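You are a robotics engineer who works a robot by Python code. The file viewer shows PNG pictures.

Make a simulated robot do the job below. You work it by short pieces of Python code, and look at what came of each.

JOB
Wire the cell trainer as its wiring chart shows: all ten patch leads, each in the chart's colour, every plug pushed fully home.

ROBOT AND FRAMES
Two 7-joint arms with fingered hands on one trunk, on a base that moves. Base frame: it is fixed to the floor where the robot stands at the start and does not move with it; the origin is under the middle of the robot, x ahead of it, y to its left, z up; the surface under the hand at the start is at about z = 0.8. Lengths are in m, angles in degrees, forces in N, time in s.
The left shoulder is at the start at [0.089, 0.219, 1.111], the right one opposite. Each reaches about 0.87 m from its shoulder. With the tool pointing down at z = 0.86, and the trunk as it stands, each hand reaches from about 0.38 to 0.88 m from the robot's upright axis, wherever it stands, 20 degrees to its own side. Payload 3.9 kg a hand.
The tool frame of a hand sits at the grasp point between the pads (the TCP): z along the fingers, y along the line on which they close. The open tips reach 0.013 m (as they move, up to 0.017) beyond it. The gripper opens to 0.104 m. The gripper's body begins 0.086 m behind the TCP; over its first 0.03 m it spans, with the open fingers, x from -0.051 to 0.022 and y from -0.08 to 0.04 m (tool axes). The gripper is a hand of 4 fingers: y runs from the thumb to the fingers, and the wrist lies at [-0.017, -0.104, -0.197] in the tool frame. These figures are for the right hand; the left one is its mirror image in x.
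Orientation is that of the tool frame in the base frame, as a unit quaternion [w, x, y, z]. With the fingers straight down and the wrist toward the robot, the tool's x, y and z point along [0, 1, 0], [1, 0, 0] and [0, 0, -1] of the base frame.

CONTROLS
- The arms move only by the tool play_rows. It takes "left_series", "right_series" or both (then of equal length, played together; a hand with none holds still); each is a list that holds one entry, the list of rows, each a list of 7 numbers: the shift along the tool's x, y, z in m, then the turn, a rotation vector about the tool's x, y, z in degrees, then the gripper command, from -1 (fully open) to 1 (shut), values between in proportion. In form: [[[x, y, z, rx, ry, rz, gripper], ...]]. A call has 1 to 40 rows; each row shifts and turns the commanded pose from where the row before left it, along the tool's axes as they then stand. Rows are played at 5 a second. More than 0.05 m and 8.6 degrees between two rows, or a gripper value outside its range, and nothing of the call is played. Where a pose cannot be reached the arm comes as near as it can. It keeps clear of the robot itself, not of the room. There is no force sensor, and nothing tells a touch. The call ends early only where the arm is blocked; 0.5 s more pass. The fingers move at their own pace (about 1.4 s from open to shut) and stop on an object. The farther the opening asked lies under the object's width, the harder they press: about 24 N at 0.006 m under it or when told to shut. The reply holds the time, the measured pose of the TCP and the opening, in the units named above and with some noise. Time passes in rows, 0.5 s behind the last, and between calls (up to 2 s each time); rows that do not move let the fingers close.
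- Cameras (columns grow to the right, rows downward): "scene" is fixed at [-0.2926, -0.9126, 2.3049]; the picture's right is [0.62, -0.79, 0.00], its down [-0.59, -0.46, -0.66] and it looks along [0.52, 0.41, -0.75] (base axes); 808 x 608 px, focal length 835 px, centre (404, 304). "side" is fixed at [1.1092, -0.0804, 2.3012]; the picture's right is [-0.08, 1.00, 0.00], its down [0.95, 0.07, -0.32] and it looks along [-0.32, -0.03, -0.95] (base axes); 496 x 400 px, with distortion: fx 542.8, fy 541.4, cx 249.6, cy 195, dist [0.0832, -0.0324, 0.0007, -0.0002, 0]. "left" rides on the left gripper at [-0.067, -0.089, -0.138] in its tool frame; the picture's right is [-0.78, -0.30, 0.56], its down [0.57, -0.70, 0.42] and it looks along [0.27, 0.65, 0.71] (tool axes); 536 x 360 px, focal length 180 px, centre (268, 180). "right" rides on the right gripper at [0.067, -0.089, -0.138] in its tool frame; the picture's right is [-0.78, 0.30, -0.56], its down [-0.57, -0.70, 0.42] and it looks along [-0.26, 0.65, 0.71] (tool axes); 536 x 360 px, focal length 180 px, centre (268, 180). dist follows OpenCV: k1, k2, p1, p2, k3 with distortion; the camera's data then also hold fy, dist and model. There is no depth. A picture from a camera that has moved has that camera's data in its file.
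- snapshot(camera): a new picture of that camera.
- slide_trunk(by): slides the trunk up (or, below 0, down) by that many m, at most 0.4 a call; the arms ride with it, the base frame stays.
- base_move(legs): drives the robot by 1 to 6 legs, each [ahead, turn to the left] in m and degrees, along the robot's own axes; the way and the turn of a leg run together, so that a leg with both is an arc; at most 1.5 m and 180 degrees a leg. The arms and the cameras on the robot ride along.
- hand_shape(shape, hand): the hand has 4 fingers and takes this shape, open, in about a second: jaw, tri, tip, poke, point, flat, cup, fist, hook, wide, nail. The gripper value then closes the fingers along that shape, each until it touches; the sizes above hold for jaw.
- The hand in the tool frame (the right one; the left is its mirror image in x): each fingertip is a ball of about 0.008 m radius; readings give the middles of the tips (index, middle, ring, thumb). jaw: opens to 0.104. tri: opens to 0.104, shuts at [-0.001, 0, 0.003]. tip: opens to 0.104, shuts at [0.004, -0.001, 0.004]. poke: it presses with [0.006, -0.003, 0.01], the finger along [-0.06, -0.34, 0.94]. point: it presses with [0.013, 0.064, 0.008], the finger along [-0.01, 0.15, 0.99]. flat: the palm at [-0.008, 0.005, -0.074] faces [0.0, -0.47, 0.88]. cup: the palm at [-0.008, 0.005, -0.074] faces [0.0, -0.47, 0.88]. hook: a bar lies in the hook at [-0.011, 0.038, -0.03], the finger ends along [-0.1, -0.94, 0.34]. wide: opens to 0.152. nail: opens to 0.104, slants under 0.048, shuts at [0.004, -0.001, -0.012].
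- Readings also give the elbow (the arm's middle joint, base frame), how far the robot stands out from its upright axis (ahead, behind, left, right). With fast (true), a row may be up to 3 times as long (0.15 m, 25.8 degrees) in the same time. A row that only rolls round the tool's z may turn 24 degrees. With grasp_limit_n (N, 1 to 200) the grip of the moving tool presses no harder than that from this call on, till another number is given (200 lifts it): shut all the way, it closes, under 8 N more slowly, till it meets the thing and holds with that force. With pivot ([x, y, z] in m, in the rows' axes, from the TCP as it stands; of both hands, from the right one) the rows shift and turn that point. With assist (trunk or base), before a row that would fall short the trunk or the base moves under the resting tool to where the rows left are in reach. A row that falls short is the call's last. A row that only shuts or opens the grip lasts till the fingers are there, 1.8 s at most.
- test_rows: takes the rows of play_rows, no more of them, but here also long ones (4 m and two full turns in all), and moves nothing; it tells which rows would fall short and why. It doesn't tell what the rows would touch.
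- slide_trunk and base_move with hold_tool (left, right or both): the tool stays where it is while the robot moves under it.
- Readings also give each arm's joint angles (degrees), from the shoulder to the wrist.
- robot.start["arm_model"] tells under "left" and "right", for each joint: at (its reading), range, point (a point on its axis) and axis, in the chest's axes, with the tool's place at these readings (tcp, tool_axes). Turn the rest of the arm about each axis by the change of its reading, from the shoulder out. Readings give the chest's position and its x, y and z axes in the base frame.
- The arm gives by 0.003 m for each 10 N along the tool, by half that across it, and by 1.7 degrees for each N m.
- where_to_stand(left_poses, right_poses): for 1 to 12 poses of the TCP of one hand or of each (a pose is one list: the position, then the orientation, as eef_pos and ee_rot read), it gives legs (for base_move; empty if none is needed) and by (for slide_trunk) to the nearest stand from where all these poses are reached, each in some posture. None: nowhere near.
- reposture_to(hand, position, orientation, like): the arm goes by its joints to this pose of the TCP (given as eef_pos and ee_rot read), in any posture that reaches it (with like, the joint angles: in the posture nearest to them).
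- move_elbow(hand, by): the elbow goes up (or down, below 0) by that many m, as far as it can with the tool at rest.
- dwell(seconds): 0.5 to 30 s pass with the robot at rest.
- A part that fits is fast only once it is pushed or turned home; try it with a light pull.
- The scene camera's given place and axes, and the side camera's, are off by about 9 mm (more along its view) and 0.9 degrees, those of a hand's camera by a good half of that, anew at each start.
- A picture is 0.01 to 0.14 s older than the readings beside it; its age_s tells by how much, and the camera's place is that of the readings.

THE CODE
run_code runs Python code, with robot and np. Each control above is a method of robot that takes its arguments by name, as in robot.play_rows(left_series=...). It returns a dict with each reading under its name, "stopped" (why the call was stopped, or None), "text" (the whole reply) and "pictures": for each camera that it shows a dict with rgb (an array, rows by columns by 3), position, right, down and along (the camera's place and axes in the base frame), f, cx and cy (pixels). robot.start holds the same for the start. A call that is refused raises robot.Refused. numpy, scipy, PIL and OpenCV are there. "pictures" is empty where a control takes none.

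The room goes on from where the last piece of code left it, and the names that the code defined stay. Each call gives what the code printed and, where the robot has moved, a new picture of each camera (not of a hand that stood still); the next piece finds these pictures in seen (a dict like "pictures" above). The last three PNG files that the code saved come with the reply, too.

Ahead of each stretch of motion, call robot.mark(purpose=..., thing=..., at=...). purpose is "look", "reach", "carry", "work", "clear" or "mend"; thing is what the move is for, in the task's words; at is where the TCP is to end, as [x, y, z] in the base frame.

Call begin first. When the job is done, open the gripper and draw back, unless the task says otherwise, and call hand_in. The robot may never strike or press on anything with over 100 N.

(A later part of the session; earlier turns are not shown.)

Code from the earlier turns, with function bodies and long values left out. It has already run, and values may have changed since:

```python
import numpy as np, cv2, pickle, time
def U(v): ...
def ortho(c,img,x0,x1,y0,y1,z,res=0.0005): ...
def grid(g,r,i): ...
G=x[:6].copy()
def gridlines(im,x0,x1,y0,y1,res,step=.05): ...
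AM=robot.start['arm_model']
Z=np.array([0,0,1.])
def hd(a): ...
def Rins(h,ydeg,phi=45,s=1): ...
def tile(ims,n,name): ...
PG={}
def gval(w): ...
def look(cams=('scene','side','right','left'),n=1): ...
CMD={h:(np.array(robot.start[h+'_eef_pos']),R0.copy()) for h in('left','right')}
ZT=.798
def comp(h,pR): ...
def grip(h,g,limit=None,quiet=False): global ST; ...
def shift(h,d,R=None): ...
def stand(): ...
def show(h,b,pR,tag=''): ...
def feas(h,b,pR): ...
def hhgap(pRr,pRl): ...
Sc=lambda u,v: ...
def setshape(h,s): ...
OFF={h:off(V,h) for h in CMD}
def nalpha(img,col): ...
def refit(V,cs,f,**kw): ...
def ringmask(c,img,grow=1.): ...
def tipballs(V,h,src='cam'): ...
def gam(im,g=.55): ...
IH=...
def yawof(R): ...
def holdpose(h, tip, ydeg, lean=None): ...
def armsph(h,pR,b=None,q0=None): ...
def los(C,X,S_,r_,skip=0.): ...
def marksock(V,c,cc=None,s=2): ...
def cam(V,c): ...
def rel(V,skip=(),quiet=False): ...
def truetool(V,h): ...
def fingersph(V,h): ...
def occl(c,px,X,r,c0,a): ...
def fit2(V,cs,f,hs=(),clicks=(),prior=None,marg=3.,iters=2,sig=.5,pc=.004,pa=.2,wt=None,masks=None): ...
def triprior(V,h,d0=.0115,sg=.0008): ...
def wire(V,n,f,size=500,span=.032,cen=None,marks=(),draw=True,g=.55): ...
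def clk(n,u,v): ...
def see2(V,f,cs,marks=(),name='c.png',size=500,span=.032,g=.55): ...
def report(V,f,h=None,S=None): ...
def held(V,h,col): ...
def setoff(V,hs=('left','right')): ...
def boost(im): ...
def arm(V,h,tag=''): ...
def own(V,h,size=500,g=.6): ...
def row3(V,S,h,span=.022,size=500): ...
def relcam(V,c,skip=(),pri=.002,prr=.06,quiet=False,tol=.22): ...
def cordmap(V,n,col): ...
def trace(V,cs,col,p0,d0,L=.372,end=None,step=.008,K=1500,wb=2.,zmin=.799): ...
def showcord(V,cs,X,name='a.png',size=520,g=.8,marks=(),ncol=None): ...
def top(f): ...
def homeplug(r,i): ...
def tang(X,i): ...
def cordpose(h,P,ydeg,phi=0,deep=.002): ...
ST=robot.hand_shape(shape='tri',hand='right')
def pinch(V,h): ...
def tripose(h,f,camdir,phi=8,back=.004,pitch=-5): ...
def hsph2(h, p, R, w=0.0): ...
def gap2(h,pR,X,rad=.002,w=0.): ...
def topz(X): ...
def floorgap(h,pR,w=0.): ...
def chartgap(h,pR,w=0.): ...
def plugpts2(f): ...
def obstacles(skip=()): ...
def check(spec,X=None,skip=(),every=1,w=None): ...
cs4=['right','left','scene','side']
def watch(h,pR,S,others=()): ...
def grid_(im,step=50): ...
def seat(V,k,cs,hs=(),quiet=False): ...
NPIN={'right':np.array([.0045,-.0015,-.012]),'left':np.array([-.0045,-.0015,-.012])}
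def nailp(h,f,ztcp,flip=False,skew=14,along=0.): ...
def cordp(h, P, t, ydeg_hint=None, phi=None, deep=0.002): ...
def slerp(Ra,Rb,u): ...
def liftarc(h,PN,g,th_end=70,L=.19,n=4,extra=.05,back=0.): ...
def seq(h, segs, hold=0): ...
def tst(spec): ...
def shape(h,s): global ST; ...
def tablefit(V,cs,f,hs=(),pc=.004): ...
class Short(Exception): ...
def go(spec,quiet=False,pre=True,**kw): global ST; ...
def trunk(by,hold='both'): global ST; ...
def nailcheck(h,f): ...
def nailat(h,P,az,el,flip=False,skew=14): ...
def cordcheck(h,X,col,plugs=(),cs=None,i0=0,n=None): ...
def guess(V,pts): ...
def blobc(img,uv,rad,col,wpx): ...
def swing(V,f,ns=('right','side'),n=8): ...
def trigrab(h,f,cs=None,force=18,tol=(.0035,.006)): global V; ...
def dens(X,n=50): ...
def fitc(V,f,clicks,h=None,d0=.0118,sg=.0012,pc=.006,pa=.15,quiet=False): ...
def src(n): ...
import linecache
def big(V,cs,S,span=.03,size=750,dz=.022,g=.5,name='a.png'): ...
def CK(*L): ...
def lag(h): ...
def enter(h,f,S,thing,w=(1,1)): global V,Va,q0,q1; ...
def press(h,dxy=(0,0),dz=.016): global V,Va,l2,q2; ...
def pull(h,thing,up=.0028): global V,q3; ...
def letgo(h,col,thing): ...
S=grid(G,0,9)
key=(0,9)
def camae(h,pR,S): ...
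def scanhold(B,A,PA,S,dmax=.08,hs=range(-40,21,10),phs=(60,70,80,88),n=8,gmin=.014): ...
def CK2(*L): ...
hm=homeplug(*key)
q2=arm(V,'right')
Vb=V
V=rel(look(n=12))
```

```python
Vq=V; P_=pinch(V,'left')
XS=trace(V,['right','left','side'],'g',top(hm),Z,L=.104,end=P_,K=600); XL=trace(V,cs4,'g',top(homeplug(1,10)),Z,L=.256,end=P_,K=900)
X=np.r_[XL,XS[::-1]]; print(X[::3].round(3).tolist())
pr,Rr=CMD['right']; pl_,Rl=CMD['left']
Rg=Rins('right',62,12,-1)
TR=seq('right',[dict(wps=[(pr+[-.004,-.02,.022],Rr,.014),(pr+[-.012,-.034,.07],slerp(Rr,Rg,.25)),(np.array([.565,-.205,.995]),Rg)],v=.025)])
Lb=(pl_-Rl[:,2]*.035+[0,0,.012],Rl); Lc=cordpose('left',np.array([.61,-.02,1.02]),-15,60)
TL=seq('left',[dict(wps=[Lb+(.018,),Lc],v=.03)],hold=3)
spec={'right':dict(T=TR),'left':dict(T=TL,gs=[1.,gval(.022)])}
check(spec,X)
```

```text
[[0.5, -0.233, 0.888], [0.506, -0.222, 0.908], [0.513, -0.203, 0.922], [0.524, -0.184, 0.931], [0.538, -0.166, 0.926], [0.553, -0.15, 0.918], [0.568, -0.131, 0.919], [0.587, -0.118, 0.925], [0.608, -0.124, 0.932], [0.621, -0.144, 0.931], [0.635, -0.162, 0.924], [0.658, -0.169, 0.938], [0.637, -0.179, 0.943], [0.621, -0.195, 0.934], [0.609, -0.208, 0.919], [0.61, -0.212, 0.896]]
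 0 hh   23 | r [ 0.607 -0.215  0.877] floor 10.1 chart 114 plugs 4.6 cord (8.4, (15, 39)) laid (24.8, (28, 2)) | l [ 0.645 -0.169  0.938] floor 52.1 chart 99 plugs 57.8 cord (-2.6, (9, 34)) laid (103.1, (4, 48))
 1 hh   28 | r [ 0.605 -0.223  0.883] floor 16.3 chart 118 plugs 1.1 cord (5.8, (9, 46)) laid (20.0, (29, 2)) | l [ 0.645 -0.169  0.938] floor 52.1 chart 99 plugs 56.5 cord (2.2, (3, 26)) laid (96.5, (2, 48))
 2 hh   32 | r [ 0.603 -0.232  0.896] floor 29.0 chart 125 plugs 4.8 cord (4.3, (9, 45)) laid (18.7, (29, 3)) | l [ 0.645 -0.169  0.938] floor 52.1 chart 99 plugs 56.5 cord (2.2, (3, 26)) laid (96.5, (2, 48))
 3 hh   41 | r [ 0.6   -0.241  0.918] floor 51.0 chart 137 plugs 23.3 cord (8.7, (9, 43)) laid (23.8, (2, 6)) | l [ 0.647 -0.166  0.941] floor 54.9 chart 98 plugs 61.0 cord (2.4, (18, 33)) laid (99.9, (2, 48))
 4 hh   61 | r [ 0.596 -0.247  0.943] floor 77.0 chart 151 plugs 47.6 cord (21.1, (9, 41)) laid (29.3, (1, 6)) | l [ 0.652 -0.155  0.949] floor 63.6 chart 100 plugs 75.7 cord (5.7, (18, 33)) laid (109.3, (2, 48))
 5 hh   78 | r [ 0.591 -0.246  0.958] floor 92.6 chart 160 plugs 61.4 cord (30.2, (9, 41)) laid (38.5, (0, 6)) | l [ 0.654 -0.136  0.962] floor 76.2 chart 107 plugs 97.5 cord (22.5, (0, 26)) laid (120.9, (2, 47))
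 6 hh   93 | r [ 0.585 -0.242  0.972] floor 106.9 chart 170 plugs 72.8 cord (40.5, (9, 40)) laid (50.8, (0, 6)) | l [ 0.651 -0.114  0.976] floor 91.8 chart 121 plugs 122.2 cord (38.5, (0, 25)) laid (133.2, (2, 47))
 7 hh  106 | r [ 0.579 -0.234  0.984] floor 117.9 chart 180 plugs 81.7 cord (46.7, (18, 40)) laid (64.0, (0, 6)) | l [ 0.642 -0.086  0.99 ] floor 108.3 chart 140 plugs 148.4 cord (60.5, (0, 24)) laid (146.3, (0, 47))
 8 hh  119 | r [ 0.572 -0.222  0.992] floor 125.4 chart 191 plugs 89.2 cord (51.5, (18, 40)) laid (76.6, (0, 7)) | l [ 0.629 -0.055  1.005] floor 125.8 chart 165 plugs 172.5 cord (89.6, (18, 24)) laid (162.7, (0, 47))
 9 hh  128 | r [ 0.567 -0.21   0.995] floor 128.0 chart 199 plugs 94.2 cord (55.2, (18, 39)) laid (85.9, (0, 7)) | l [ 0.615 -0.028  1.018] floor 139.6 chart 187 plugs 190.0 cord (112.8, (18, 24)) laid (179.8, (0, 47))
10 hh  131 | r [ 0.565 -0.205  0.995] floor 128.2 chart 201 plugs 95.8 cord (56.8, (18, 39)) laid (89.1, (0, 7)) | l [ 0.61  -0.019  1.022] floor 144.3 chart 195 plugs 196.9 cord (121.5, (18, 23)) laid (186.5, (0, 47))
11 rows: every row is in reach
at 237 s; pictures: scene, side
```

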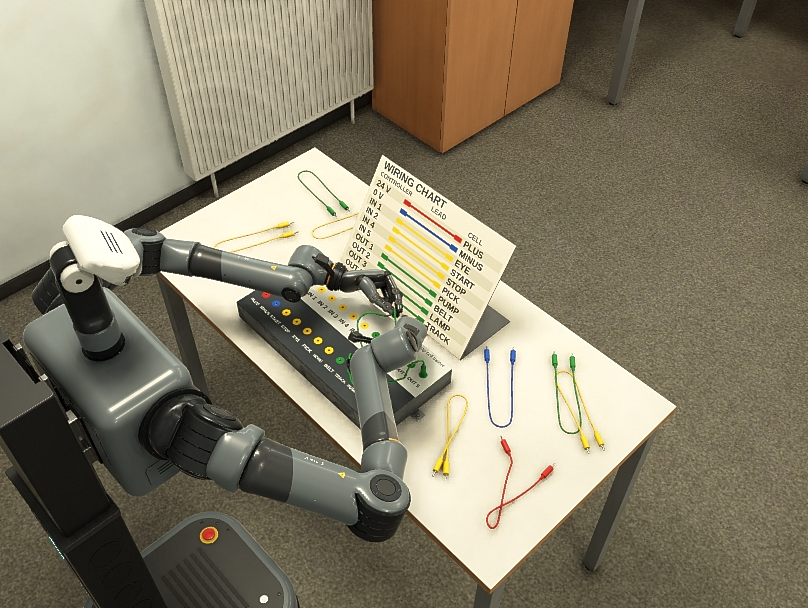

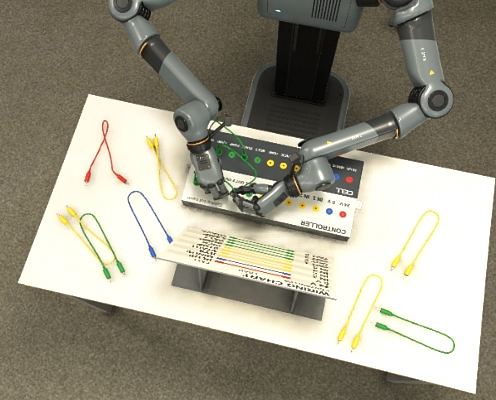

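```python
TR=seq('right',[dict(wps=[(pr+[.004,-.02,.022],Rr,.014),(pr+[0,-.034,.07],slerp(Rr,Rg,.25)),(np.array([.58,-.185,.995]),Rg)],v=.025)])
Lc=cordpose('left',np.array([.61,.02,1.02]),-15,60); TL=seq('left',[dict(wps=[Lb+(.018,),Lc],v=.033)],hold=3)
spec={'right':dict(T=TR),'left':dict(T=TL,gs=[1.,gval(.022)])}
tst(spec); print([gap2('right',q,obstacles(()),.006,.026)[0] for q in TR[:5]])
robot.mark(purpose='clear',thing='second green lead (OUT 3 to LAMP)',at=[.58,-.185,.995])
go(spec)
V=rel(look(n=2),quiet=True); setoff(V)
X=trace(V,cs4,'g',top(homeplug(1,10)),Z,L=.36,end=top(hm),K=1200); print(X[::3].round(3).tolist()); showcord(V,cs4,X,size=450,ncol=2)
```

```text
12 rows, hands apart 0.022 : every row is in reach
[5.6, 5.4, 10.5, 26.5, 49.2]
12 rows, clock 240.6
  right [ 0.5812 -0.1814  0.9965] err [1.2 3.6 1.5] w 0.0277 q [64, 62, -50, 100, 110, -70, -19]
  left [0.6112 0.0202 1.0213] err [ 1.  -1.  -0.6] w 0.0215 q [49, 86, -56, 125, 96, -13, 61]
[[0.5, -0.233, 0.888], [0.503, -0.225, 0.91], [0.513, -0.209, 0.924], [0.526, -0.19, 0.93], [0.54, -0.171, 0.935], [0.554, -0.153, 0.941], [0.57, -0.136, 0.946], [0.589, -0.123, 0.951], [0.612, -0.128, 0.947], [0.625, -0.145, 0.936], [0.633, -0.161, 0.921], [0.634, -0.179, 0.907], [0.616, -0.191, 0.895], [0.601, -0.205, 0.884], [0.603, -0.221, 0.868], [0.625, -0.223, 0.872]]
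at 241 s; pictures: scene, right, left, side, a.png
```

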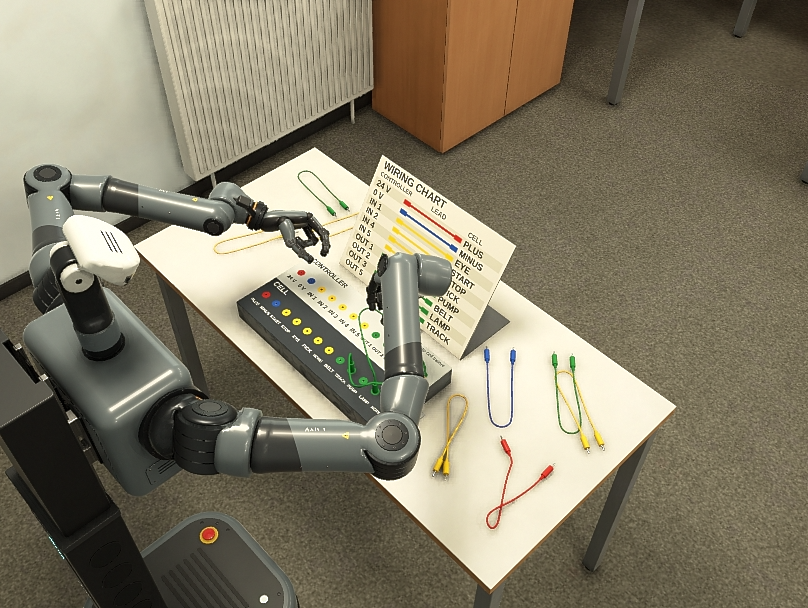

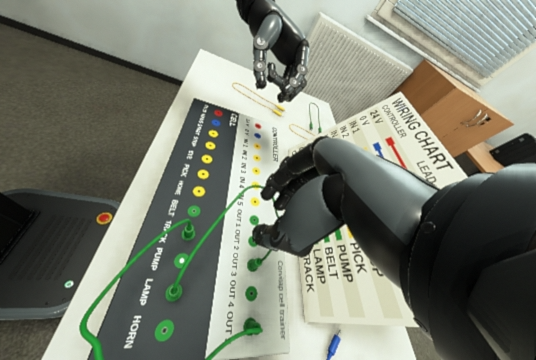

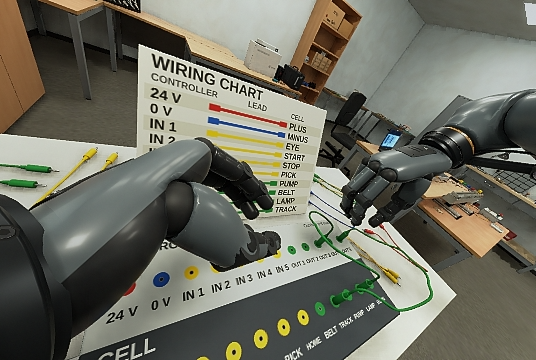

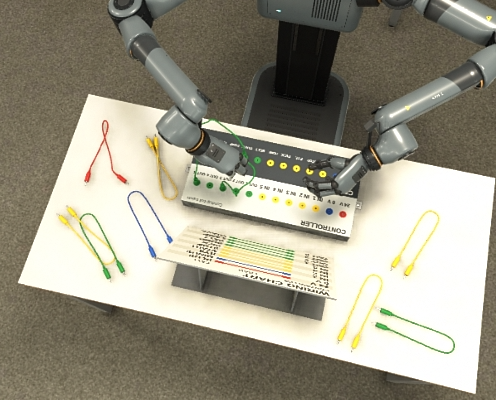

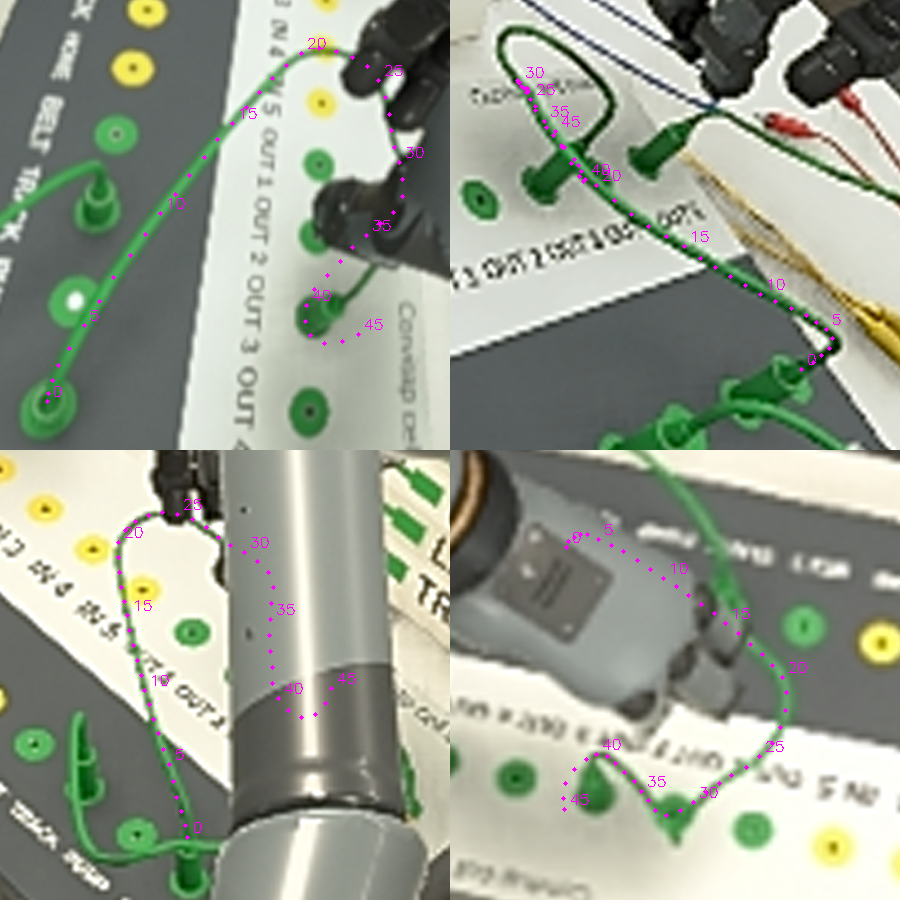

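```python
i=23; print(X[i],tang(X,i))
PB=cordpose('right',X[i],66,20,deep=.004); print(PB[1].T@tang(X,i))
pre=(PB[0]-PB[1][:,2]*.028,PB[1])
spec={'right':dict(wps=[comp('right',pre),comp('right',PB)+(.014,)],v=.025)}
check(spec,X[:28],every=2)
E=[cordpose('right',np.array(p),hh,ph,deep=.004) for p,hh,ph in(([.603,-.165,1.0],66,20),([.598,-.235,1.012],66,20),([.592,-.305,.975],66,20),([.585,-.345,.91],66,20))]
for e in E: show('right',stand(),e); print(np.linalg.norm(e[0]-top(hm)),np.linalg.norm(e[0]-top(homeplug(1,10))))
```

```text
[ 0.605  -0.1246  0.9484] [ 0.9375 -0.2759 -0.212 ]
[-0.9828  0.1345 -0.1269]
 0 hh  137 | r [ 0.586 -0.176  0.993] floor 126.3 chart 186 plugs 98.3 cord (40.9, (9, 19)) laid (98.6, (0, 46))
 2 hh   95 | r [ 0.61  -0.133  0.976] floor 108.4 chart 159 plugs 92.0 cord (18.8, (18, 24)) laid (99.3, (0, 47))
 4 hh   96 | r [ 0.605 -0.126  0.951] floor 83.2 chart 151 plugs 76.7 cord (9.9, (18, 24)) laid (83.0, (1, 47))
 5 hh   97 | r [ 0.602 -0.126  0.946] floor 78.9 chart 151 plugs 74.1 cord (10.0, (18, 24)) laid (78.6, (1, 47))
6 rows: every row is in reach
 right ([66.0, 52.0, -46.0, 85.0, 114.0, -78.0, -24.0], 'el', [0.3, -0.42, 1.13])
0.12177518702452796 0.16632359121308393
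 right ([65.0, 57.0, -44.0, 82.0, 118.0, -84.0, -31.0], 'el', [0.28, -0.44, 1.14])
0.12677630857827787 0.15735732096016106
 right ([60.0, 60.0, -43.0, 75.0, 119.0, -87.0, -41.0], 'el', [0.27, -0.46, 1.13])
0.12868187086933972 0.14451221454477275
 right ([56.0, 59.0, -44.0, 69.0, 118.0, -87.0, -50.0], 'el', [0.26, -0.46, 1.11])
0.13716170694222848 0.140931596656988
at 241 s; pictures: scene, side
```

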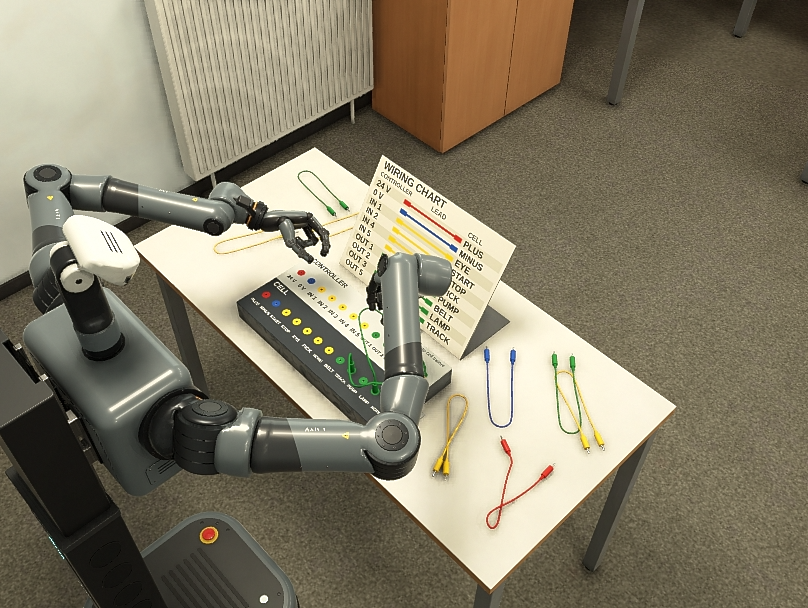

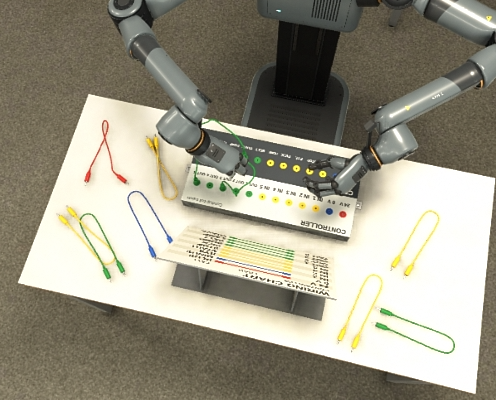

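```python
robot.mark(purpose='reach',thing='loop of the second green lead',at=[float(x) for x in PB[0]])
go(spec,quiet=True)
V,Y,c=cordcheck('right',X,'g',i0=12,n=14)
showcord(V,['right','left'],Y,size=400,marks=[b[0] for b in tipballs(V,'right')])
assert abs(c[1])<.007 and -.006<c[2]<.005
grip('right',1,5,quiet=True); print(np.round(np.array(ST['right_fingertips'])[[0,1,3]]*1e3,1).tolist())
E=[cordpose('right',np.array(p),hh,ph,deep=.004) for p,hh,ph in(([.592,-.168,.993],66,18),([.586,-.235,1.005],66,14),([.582,-.305,.972],64,10),([.578,-.348,.908],62,6))]
spec={'right':dict(wps=E,v=.026)}
robot.mark(purpose='carry',thing='loop of the second green lead, off the empty sockets',at=[float(x) for x in E[-1][0]])
go(spec)
```

```text
cord in tool [ 0.2  2.2 -1.4]
[[6.8, 3.7, 4.7], [-10.9, 1.8, 5.5], [0.0, -9.4, 4.1]]
13 rows, clock 247.3
  right [ 0.5788 -0.3459  0.9084] err [1.7 1.6 0.3] w 0.0001 q [49, 71, -45, 90, 115, -68, -48]
at 247 s; pictures: scene, right, side, a.png
```

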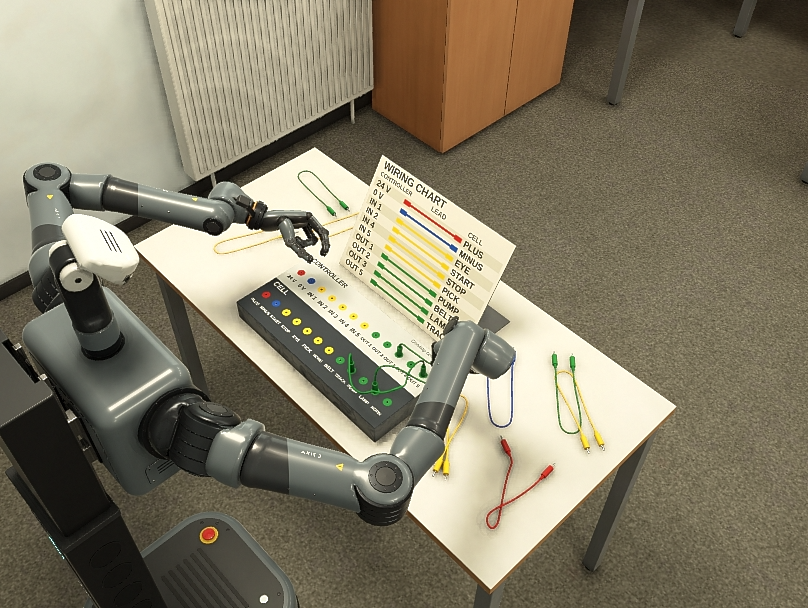

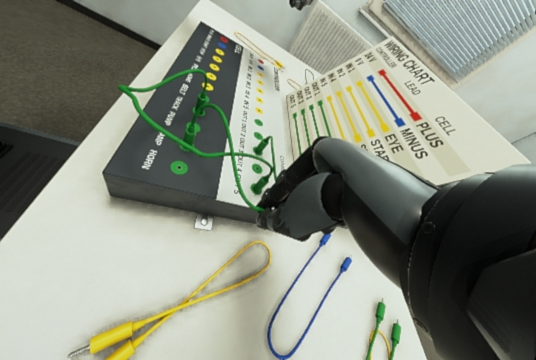

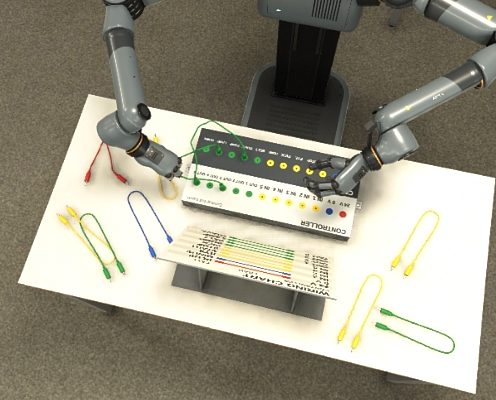

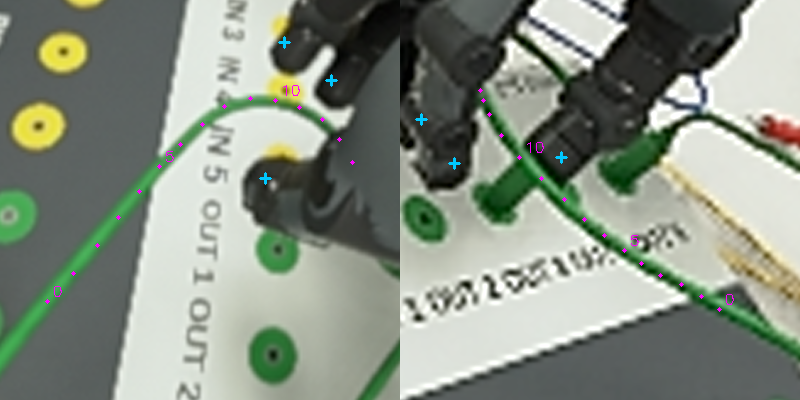

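```python
V=rel(look(n=4),quiet=True); setoff(V)
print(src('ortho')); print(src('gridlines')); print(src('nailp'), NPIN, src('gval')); 
print({k:(v['c'].round(3).tolist(),round(v['az'])) for k,v in PG.items()})
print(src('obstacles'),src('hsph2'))
```

```text
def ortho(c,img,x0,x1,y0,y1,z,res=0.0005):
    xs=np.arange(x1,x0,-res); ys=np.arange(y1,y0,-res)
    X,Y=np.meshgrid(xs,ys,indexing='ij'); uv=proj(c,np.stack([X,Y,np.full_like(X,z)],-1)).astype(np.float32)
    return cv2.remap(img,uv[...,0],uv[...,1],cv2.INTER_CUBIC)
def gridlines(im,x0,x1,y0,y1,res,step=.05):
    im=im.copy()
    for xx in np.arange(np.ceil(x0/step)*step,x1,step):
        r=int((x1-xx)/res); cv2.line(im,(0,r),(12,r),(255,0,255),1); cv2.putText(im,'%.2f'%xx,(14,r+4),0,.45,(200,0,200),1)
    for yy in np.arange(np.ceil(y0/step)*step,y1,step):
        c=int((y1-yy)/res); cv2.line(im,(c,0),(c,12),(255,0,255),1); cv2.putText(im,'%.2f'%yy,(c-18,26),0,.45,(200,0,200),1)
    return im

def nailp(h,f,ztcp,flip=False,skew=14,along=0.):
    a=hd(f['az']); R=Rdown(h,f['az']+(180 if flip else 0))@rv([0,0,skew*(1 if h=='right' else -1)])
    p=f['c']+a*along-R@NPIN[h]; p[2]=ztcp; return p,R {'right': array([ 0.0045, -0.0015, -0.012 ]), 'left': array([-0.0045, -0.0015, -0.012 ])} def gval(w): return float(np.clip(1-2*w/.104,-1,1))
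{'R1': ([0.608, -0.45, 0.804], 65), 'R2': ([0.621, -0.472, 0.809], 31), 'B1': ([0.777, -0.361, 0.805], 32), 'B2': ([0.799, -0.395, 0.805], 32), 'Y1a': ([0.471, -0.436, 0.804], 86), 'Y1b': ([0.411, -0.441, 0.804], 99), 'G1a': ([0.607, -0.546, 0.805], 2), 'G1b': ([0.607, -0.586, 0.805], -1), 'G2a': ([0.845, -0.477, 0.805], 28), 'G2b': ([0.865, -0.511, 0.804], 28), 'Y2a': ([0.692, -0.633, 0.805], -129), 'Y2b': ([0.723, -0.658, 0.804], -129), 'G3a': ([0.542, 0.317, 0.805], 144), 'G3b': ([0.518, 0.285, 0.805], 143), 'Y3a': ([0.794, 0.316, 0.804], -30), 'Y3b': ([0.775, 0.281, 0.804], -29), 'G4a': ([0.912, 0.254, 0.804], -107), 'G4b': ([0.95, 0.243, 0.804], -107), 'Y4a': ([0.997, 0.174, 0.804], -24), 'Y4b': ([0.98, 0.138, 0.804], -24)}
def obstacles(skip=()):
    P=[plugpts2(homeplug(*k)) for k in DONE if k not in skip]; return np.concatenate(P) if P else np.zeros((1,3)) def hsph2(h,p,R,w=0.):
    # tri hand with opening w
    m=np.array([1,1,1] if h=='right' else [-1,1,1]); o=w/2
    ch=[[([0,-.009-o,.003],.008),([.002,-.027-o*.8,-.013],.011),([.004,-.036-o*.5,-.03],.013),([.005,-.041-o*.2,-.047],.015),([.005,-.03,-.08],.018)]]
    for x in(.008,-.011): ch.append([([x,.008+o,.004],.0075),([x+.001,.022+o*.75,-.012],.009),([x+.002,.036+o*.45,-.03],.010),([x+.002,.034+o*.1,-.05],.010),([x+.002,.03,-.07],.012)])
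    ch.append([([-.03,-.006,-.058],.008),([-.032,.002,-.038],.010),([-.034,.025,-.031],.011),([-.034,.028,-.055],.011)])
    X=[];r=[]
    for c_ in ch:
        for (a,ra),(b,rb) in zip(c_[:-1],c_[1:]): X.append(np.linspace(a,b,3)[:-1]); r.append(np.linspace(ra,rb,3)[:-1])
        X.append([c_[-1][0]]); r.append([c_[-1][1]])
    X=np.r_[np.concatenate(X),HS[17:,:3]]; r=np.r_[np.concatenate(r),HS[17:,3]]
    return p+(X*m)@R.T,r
at 247 s; pictures: none, as the robot has not moved
```

```python
def topview(V,cs,x0,x1,y0,y1,res=.0007,z=.803,name='a.png',g=1.):
    tile([gridlines(ortho(cam(V,n),gam(V[n]['rgbf'],g),x0,x1,y0,y1,z,res),x0,x1,y0,y1,res) for n in cs],len(cs),name)
topview(V,['scene','side'],.36,.95,-.75,-.28)
topview(V,['right'],.36,.95,-.75,-.28,name='b.png')
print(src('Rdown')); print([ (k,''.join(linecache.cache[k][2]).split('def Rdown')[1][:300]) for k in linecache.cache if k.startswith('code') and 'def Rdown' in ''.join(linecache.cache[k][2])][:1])
```

```text
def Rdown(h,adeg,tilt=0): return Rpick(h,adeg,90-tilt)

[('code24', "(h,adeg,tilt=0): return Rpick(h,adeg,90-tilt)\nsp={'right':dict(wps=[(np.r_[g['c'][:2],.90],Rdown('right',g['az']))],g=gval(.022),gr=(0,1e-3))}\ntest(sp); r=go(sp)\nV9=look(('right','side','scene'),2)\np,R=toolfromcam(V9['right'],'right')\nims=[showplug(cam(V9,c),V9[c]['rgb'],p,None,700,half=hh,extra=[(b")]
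at 247 s; pictures: a.png, b.png
```

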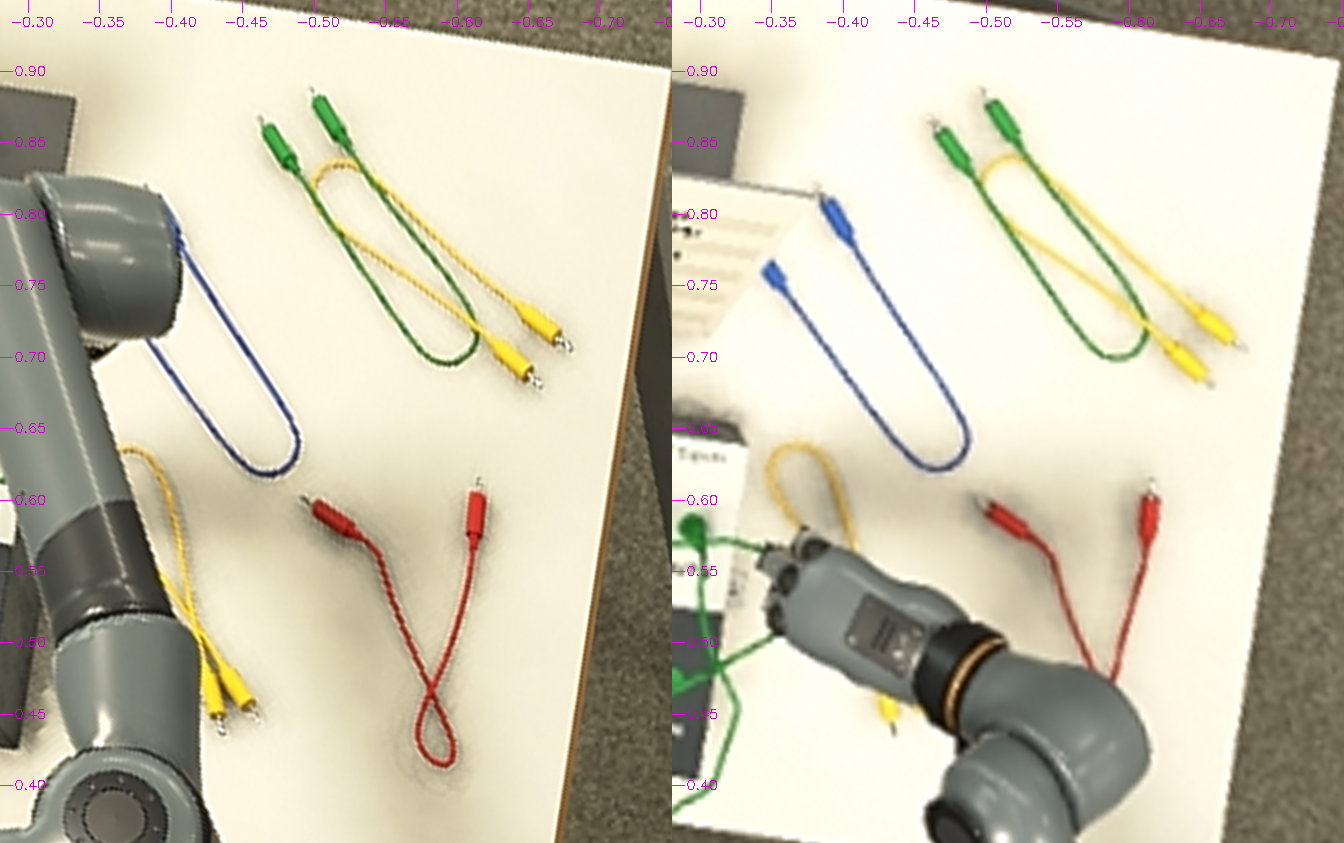

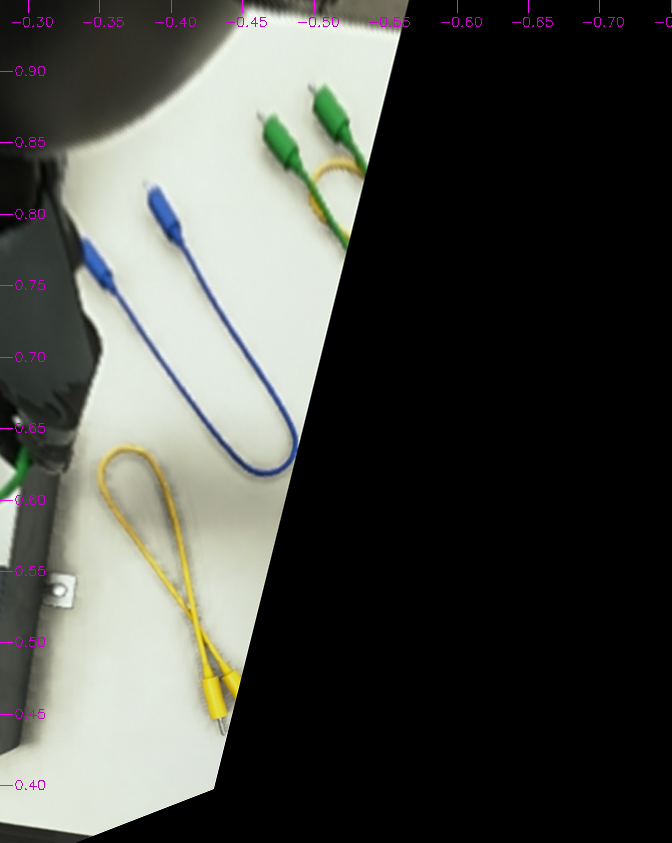

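```python
def mk(x,y,az,col): return dict(c=np.array([x,y,ZT+.0062]),a=hd(az),az=az,col=col)
fA=tablefit(V,['scene','side'],mk(.589,-.512,55,'r')); fB=tablefit(V,['scene','side'],mk(.59,-.614,-4,'r')); print(fA['c'],fA['az'],fB['c'],fB['az'])
PN=nailp('right',fA,.7982,False,along=.0005); print(yawof(PN[1])); show('right',stand(),PN)
for az,z in((80,1.12),(95,1.12),(80,1.09)):
    show('right',stand(),nailat('right',[.55,-.52,z],az,76),'A'); H=cordpose('left',np.array([.54,-.53,z-.145]),az-100,92,deep=.004); show('left',stand(),H,'B'); print(floorgap('left',H),hhgap(nailat('right',[.55,-.52,z],az,76),H))
IH['right']=(np.array([-.0017,.0008,.0068]),U([-.19,-.13,.97]))
for k in((1,0),(0,0)):
    for hh in(20,35): show('right',stand(),holdpose('right',grid(G,*k)+[0,0,-.0135],hh),str(k))
```

```text
[ 0.5863 -0.5131  0.8042] 55.58985961335941 [ 0.5881 -0.6131  0.8041] -5.671611793856533
-48.41014038664059
 right ([34.0, 71.0, -55.0, 94.0, 34.0, -61.0, 86.0], 'el', [0.17, -0.5, 1.08])
A right ([24.0, 55.0, 27.0, 79.0, 103.0, -88.0, 42.0], 'el', [0.16, -0.48, 1.03])
B left -
39.8 (0.082, (13, 0))
A right ([44.0, 77.0, -19.0, 53.0, 141.0, -90.0, 18.0], 'el', [0.18, -0.5, 1.15])
B left -
45.8 (0.083, (13, 0))
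A right ([22.0, 53.0, 27.0, 79.0, 102.0, -87.0, 39.0], 'el', [0.16, -0.47, 1.02])
B left -
10.0 (0.082, (13, 0))
(1, 0) right ([55.0, 16.0, -72.0, 100.0, 20.0, -65.0, 71.0], 'el', [0.33, -0.28, 1.0])
(1, 0) right ([58.0, 20.0, -72.0, 100.0, 33.0, -54.0, 55.0], 'el', [0.33, -0.29, 1.02])
(0, 0) right ([64.0, 14.0, -71.0, 80.0, 33.0, -52.0, 63.0], 'el', [0.35, -0.25, 1.04])
(0, 0) right ([68.0, 16.0, -71.0, 78.0, 51.0, -43.0, 41.0], 'el', [0.36, -0.26, 1.06])
at 247 s; pictures: none, as the robot has not moved
```

```python
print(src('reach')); print(AM['left']['range'] if 'range' in AM['left'] else AM['left'].keys()); print(AM['right']['range'] if 'range' in AM['right'] else '')
b0=stand()
for dth in(0,-12,-22):
    b=(b0[0],b0[1],b0[2]+dth,b0[3])
    for P in([.54,-.52],[.50,-.50],[.52,-.46],[.55,-.42]):
        s=''
        for az in(60,75,90):
            for ph in(92,75):
                H=cordpose('left',np.array(P+[.985]),az-100,ph,deep=.004); q=feas('left',b,H); s+=' %d/%d:%s'%(az,ph,'-' if q is None else 'B')
            s+='A' if feas('right',b,nailat('right',[P[0]+.01,P[1]-.01,1.12],az,76)) is not None else '-'
        print(dth,P,s)
```

```text
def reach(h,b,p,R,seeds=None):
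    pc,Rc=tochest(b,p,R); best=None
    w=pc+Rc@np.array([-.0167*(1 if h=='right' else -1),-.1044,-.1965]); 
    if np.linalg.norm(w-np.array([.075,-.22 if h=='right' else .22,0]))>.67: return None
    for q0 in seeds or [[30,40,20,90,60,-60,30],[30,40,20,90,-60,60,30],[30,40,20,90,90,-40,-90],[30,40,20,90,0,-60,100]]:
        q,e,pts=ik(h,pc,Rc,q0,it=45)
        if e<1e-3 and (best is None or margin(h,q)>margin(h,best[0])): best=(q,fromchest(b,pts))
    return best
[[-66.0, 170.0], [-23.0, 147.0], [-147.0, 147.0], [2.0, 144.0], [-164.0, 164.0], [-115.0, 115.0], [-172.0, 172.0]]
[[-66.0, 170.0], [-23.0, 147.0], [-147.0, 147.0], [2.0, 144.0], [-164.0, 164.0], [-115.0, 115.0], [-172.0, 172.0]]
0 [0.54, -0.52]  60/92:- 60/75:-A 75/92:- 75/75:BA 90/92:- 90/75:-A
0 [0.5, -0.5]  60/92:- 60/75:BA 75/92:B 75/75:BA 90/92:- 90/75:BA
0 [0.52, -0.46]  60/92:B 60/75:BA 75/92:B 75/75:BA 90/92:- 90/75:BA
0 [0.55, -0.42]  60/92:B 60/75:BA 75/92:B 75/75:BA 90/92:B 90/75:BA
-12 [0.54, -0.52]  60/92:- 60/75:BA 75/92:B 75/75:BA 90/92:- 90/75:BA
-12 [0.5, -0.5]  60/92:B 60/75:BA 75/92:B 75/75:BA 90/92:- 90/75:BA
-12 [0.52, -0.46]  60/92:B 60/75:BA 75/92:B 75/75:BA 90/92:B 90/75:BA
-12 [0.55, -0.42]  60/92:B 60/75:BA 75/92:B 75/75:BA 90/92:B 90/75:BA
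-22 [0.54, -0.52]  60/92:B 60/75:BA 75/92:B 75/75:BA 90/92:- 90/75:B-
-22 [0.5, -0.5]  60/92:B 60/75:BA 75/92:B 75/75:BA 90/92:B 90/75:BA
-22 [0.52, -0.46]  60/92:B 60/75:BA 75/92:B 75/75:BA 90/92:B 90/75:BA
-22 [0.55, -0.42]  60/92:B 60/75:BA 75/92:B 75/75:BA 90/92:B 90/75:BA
at 247 s; pictures: none, as the robot has not moved
```

```python
pr,Rr=CMD['right']; up=(PN[0]+[0,0,.085],PN[1])
T=seq('right',[dict(wps=[(pr+[0,-.006,.035],Rr,.018),(np.array([.575,-.43,.95]),slerp(Rr,PN[1],.5)),up],v=.03,w=8)],hold=2)
spec={'right':dict(T=T,gs=[gval(.024)])}
tst(spec)
robot.mark(purpose='reach',thing='red patch lead, first plug',at=[float(x) for x in PN[0]])
go(spec); shape('right','nail')
V=rel(look(n=2),quiet=True); setoff(V)
fA=tablefit(V,['right'],fA,hs=['right']); print(fA['c'],fA['az'],fA['rms']); see2(V,fA,['right','scene'],span=.04,g=.8,size=350)
```

```text
19 rows, hands apart 0.316 : every row is in reach
19 rows, clock 252.2
  right [ 0.5831 -0.5166  0.8833] err [-1.1  0.2  0.1] w 0.0233 q [42, 81, -58, 103, 44, -66, 85]
right no sockets
[ 0.5844 -0.5162  0.8057] 55.69948065682145 0.11425080582456858
at 254 s; pictures: scene, right, side, c.png
```

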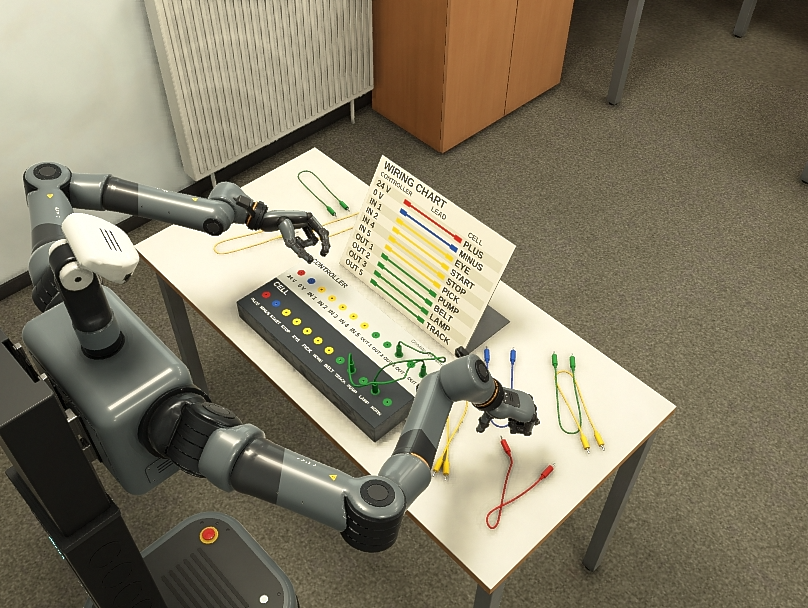

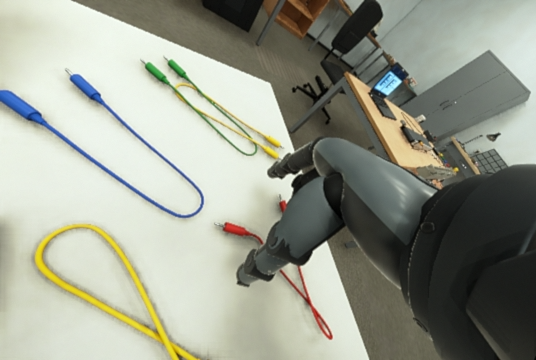

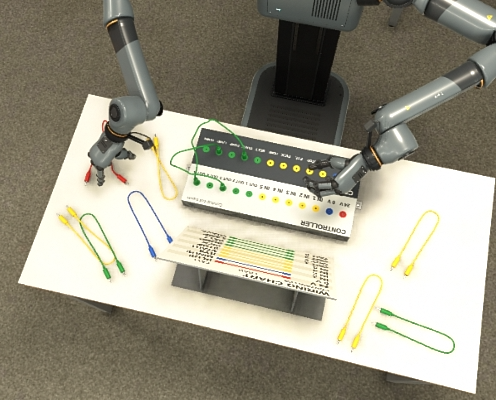

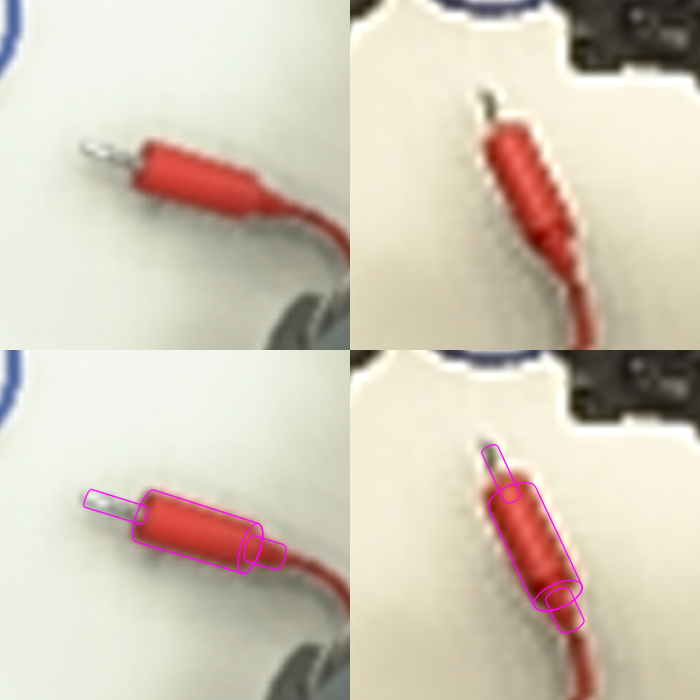

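```python
def nailpick(h,f,thing,dest,flip=False,w=.023,ztcp=.7982):
    global V
    PN=nailp(h,f,ztcp,flip,along=.0005)
    go({h:dict(wps=[comp(h,(PN[0]+[0,0,.025],PN[1])),comp(h,PN)+(.007,)],v=.02,g=gval(w),gr=(0,1e-3))},quiet=True)
    f,d=nailcheck(h,f); print('lag',lag(h).round(1))
    if not(abs(d[0])<4.5 and abs(d[1])<3.5 and d[2]>-8.5): print('NOT closed'); return f,False
    grip(h,1,5,quiet=True); print('closed',ST[h+'_width'],np.round(np.array(ST[h+'_fingertips'])[[0,3]]*1e3,1).tolist())
    robot.mark(purpose='carry',thing=thing,at=[float(x) for x in dest])
    go({h:dict(wps=[shift(h,[0,0,.024])],v=.008,ramp=1)},quiet=True)
    V=rel(look(n=2),quiet=True)
    f=fit2(V,[h],dict(f,c=f['c']+[0,0,.022]),hs=[h],pc=.004); report(V,f,h); see2(V,f,[h,'scene'],span=.04,g=.8,size=350)
    return f,True
fA,ok=nailpick('right',fA,'red patch lead (24 V to PLUS)',[.53,-.47,1.12])
```

```text
right no sockets
plug - tips: along, across, z [0.6 3.5 0. ] tcp z 0.7964
lag [0.1 1.2 0.5]
closed 0.0063 [[7.9, 9.0, -12.0], [0.1, -13.9, -12.7]]
right no sockets
c [ 0.5827 -0.5042  0.8444] lean(deg x,y) [21.  49.7] sd [0.65 1.37 2.31] rms 0.13
   in hand c [ 10.2 -11.9 -23.3] a [ 0.852 -0.403 -0.333] tips along [-14.3 -11.1 -11.3] dist [18.7 38.3  9.5]
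at 261 s; pictures: scene, right, side, c.png
```

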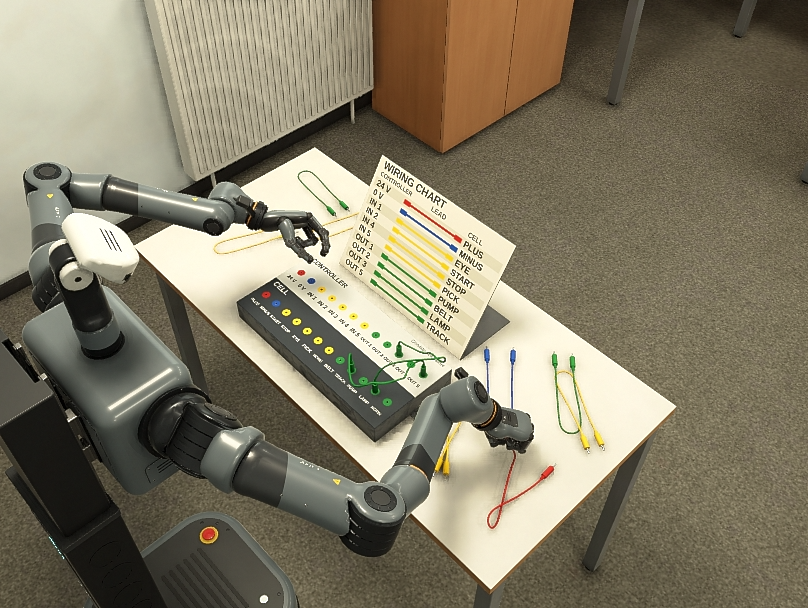

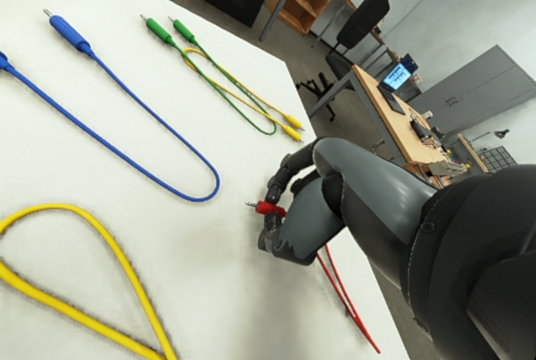

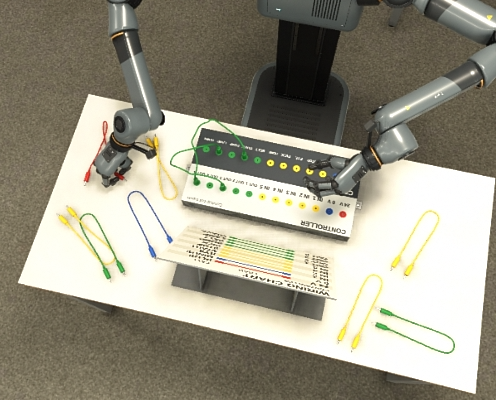

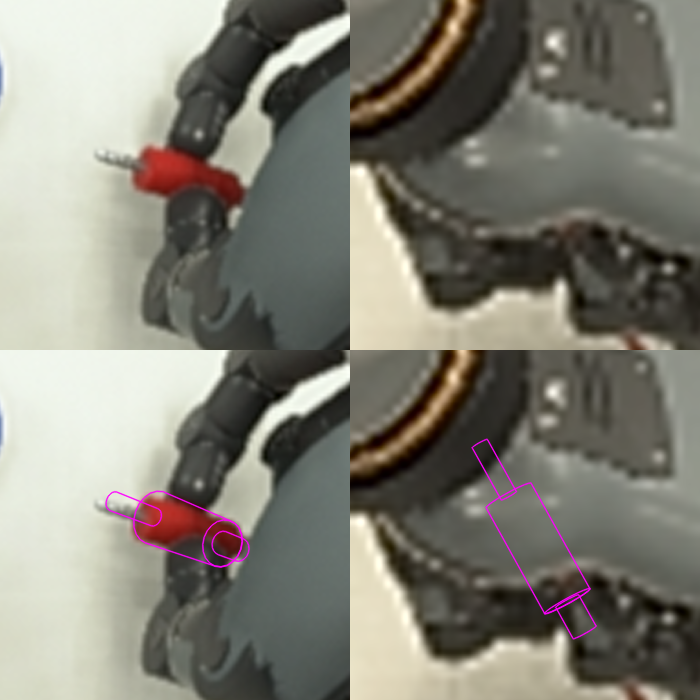

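```python
IH['right']=(np.array([.004,-.0025,-.011]),U([.97,-.24,0]))
Xg=trace(V,['scene','side','left'],'g',top(homeplug(1,10)),Z,L=.36,end=top(homeplug(0,9)),K=1500,zmin=.86); print(Xg[::4].round(3).tolist()); showcord(V,['scene','side','left'],Xg,size=400)
wr=[nailat('right',[.578,-.52,.89],58,24),nailat('right',[.558,-.51,1.0],66,50),nailat('right',[.535,-.475,1.125],76,76)]
Wl=cordpose('left',np.array([.525,-.405,.995]),-22,78); Wm=cordpose('left',np.array([.57,-.2,1.04]),-20,66)
TR=seq('right',[dict(wps=wr,v=.03,w=6.5)]); TL=seq('left',[dict(wps=[Wm,Wl],v=.034,ramp=3)],hold=2)
spec={'right':dict(T=TR),'left':dict(T=TL)}
check(spec,Xg,every=3)
```

```text
[[0.5, -0.233, 0.888], [0.505, -0.241, 0.919], [0.518, -0.256, 0.943], [0.534, -0.278, 0.959], [0.549, -0.304, 0.97], [0.565, -0.331, 0.977], [0.588, -0.346, 0.968], [0.591, -0.33, 0.944], [0.601, -0.301, 0.937], [0.599, -0.273, 0.922], [0.601, -0.241, 0.916], [0.608, -0.216, 0.9]]
 0 hh  399 | r [ 0.583 -0.52   0.824] floor 13.6 chart 216 plugs 126.6 cord (42.9, (46, 23)) laid (110.1, (46, 7)) | l [0.61  0.021 1.022] floor 144.3 chart 200 plugs 225.6 cord (249.0, (9, 45)) laid (217.1, (0, 47))
 3 hh  421 | r [ 0.579 -0.521  0.869] floor 55.6 chart 251 plugs 201.6 cord (111.7, (46, 22)) laid (179.3, (46, 13)) | l [ 0.606 -0.003  1.027] floor 149.1 chart 202 plugs 209.9 cord (230.1, (18, 45)) laid (199.7, (0, 47))
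 6 hh  381 | r [ 0.568 -0.515  0.944] floor 127.1 chart 271 plugs 217.4 cord (152.1, (2, 23)) laid (200.1, (2, 14)) | l [ 0.588 -0.105  1.04 ] floor 159.4 chart 209 plugs 158.8 cord (156.1, (18, 42)) laid (139.9, (0, 46))
 9 hh  254 | r [ 0.553 -0.499  1.03 ] floor 204.2 chart 299 plugs 243.1 cord (151.4, (0, 23)) laid (219.7, (0, 13)) | l [ 0.568 -0.212  1.042] floor 158.8 chart 211 plugs 125.0 cord (97.6, (0, 11)) laid (125.0, (2, 45))
12 hh  148 | r [ 0.538 -0.472  1.111] floor 272.6 chart 328 plugs 274.3 cord (171.3, (18, 22)) laid (247.6, (18, 10)) | l [ 0.546 -0.317  1.025] floor 137.6 chart 205 plugs 101.2 cord (27.3, (18, 20)) laid (73.0, (31, 6))
15 hh  114 | r [ 0.537 -0.469  1.118] floor 279.1 chart 330 plugs 278.1 cord (174.3, (18, 22)) laid (250.8, (18, 10)) | l [ 0.527 -0.398  0.999] floor 110.0 chart 199 plugs 74.8 cord (-6.9, (34, 21)) laid (42.2, (45, 43))
16 hh  111 | r [ 0.537 -0.469  1.118] floor 279.1 chart 330 plugs 278.1 cord (174.3, (18, 22)) laid (250.8, (18, 10)) | l [ 0.526 -0.403  0.996] floor 106.7 chart 199 plugs 72.6 cord (-13.4, (34, 21)) laid (39.4, (45, 43))
17 rows: every row is in reach
at 261 s; pictures: scene, side, a.png
```

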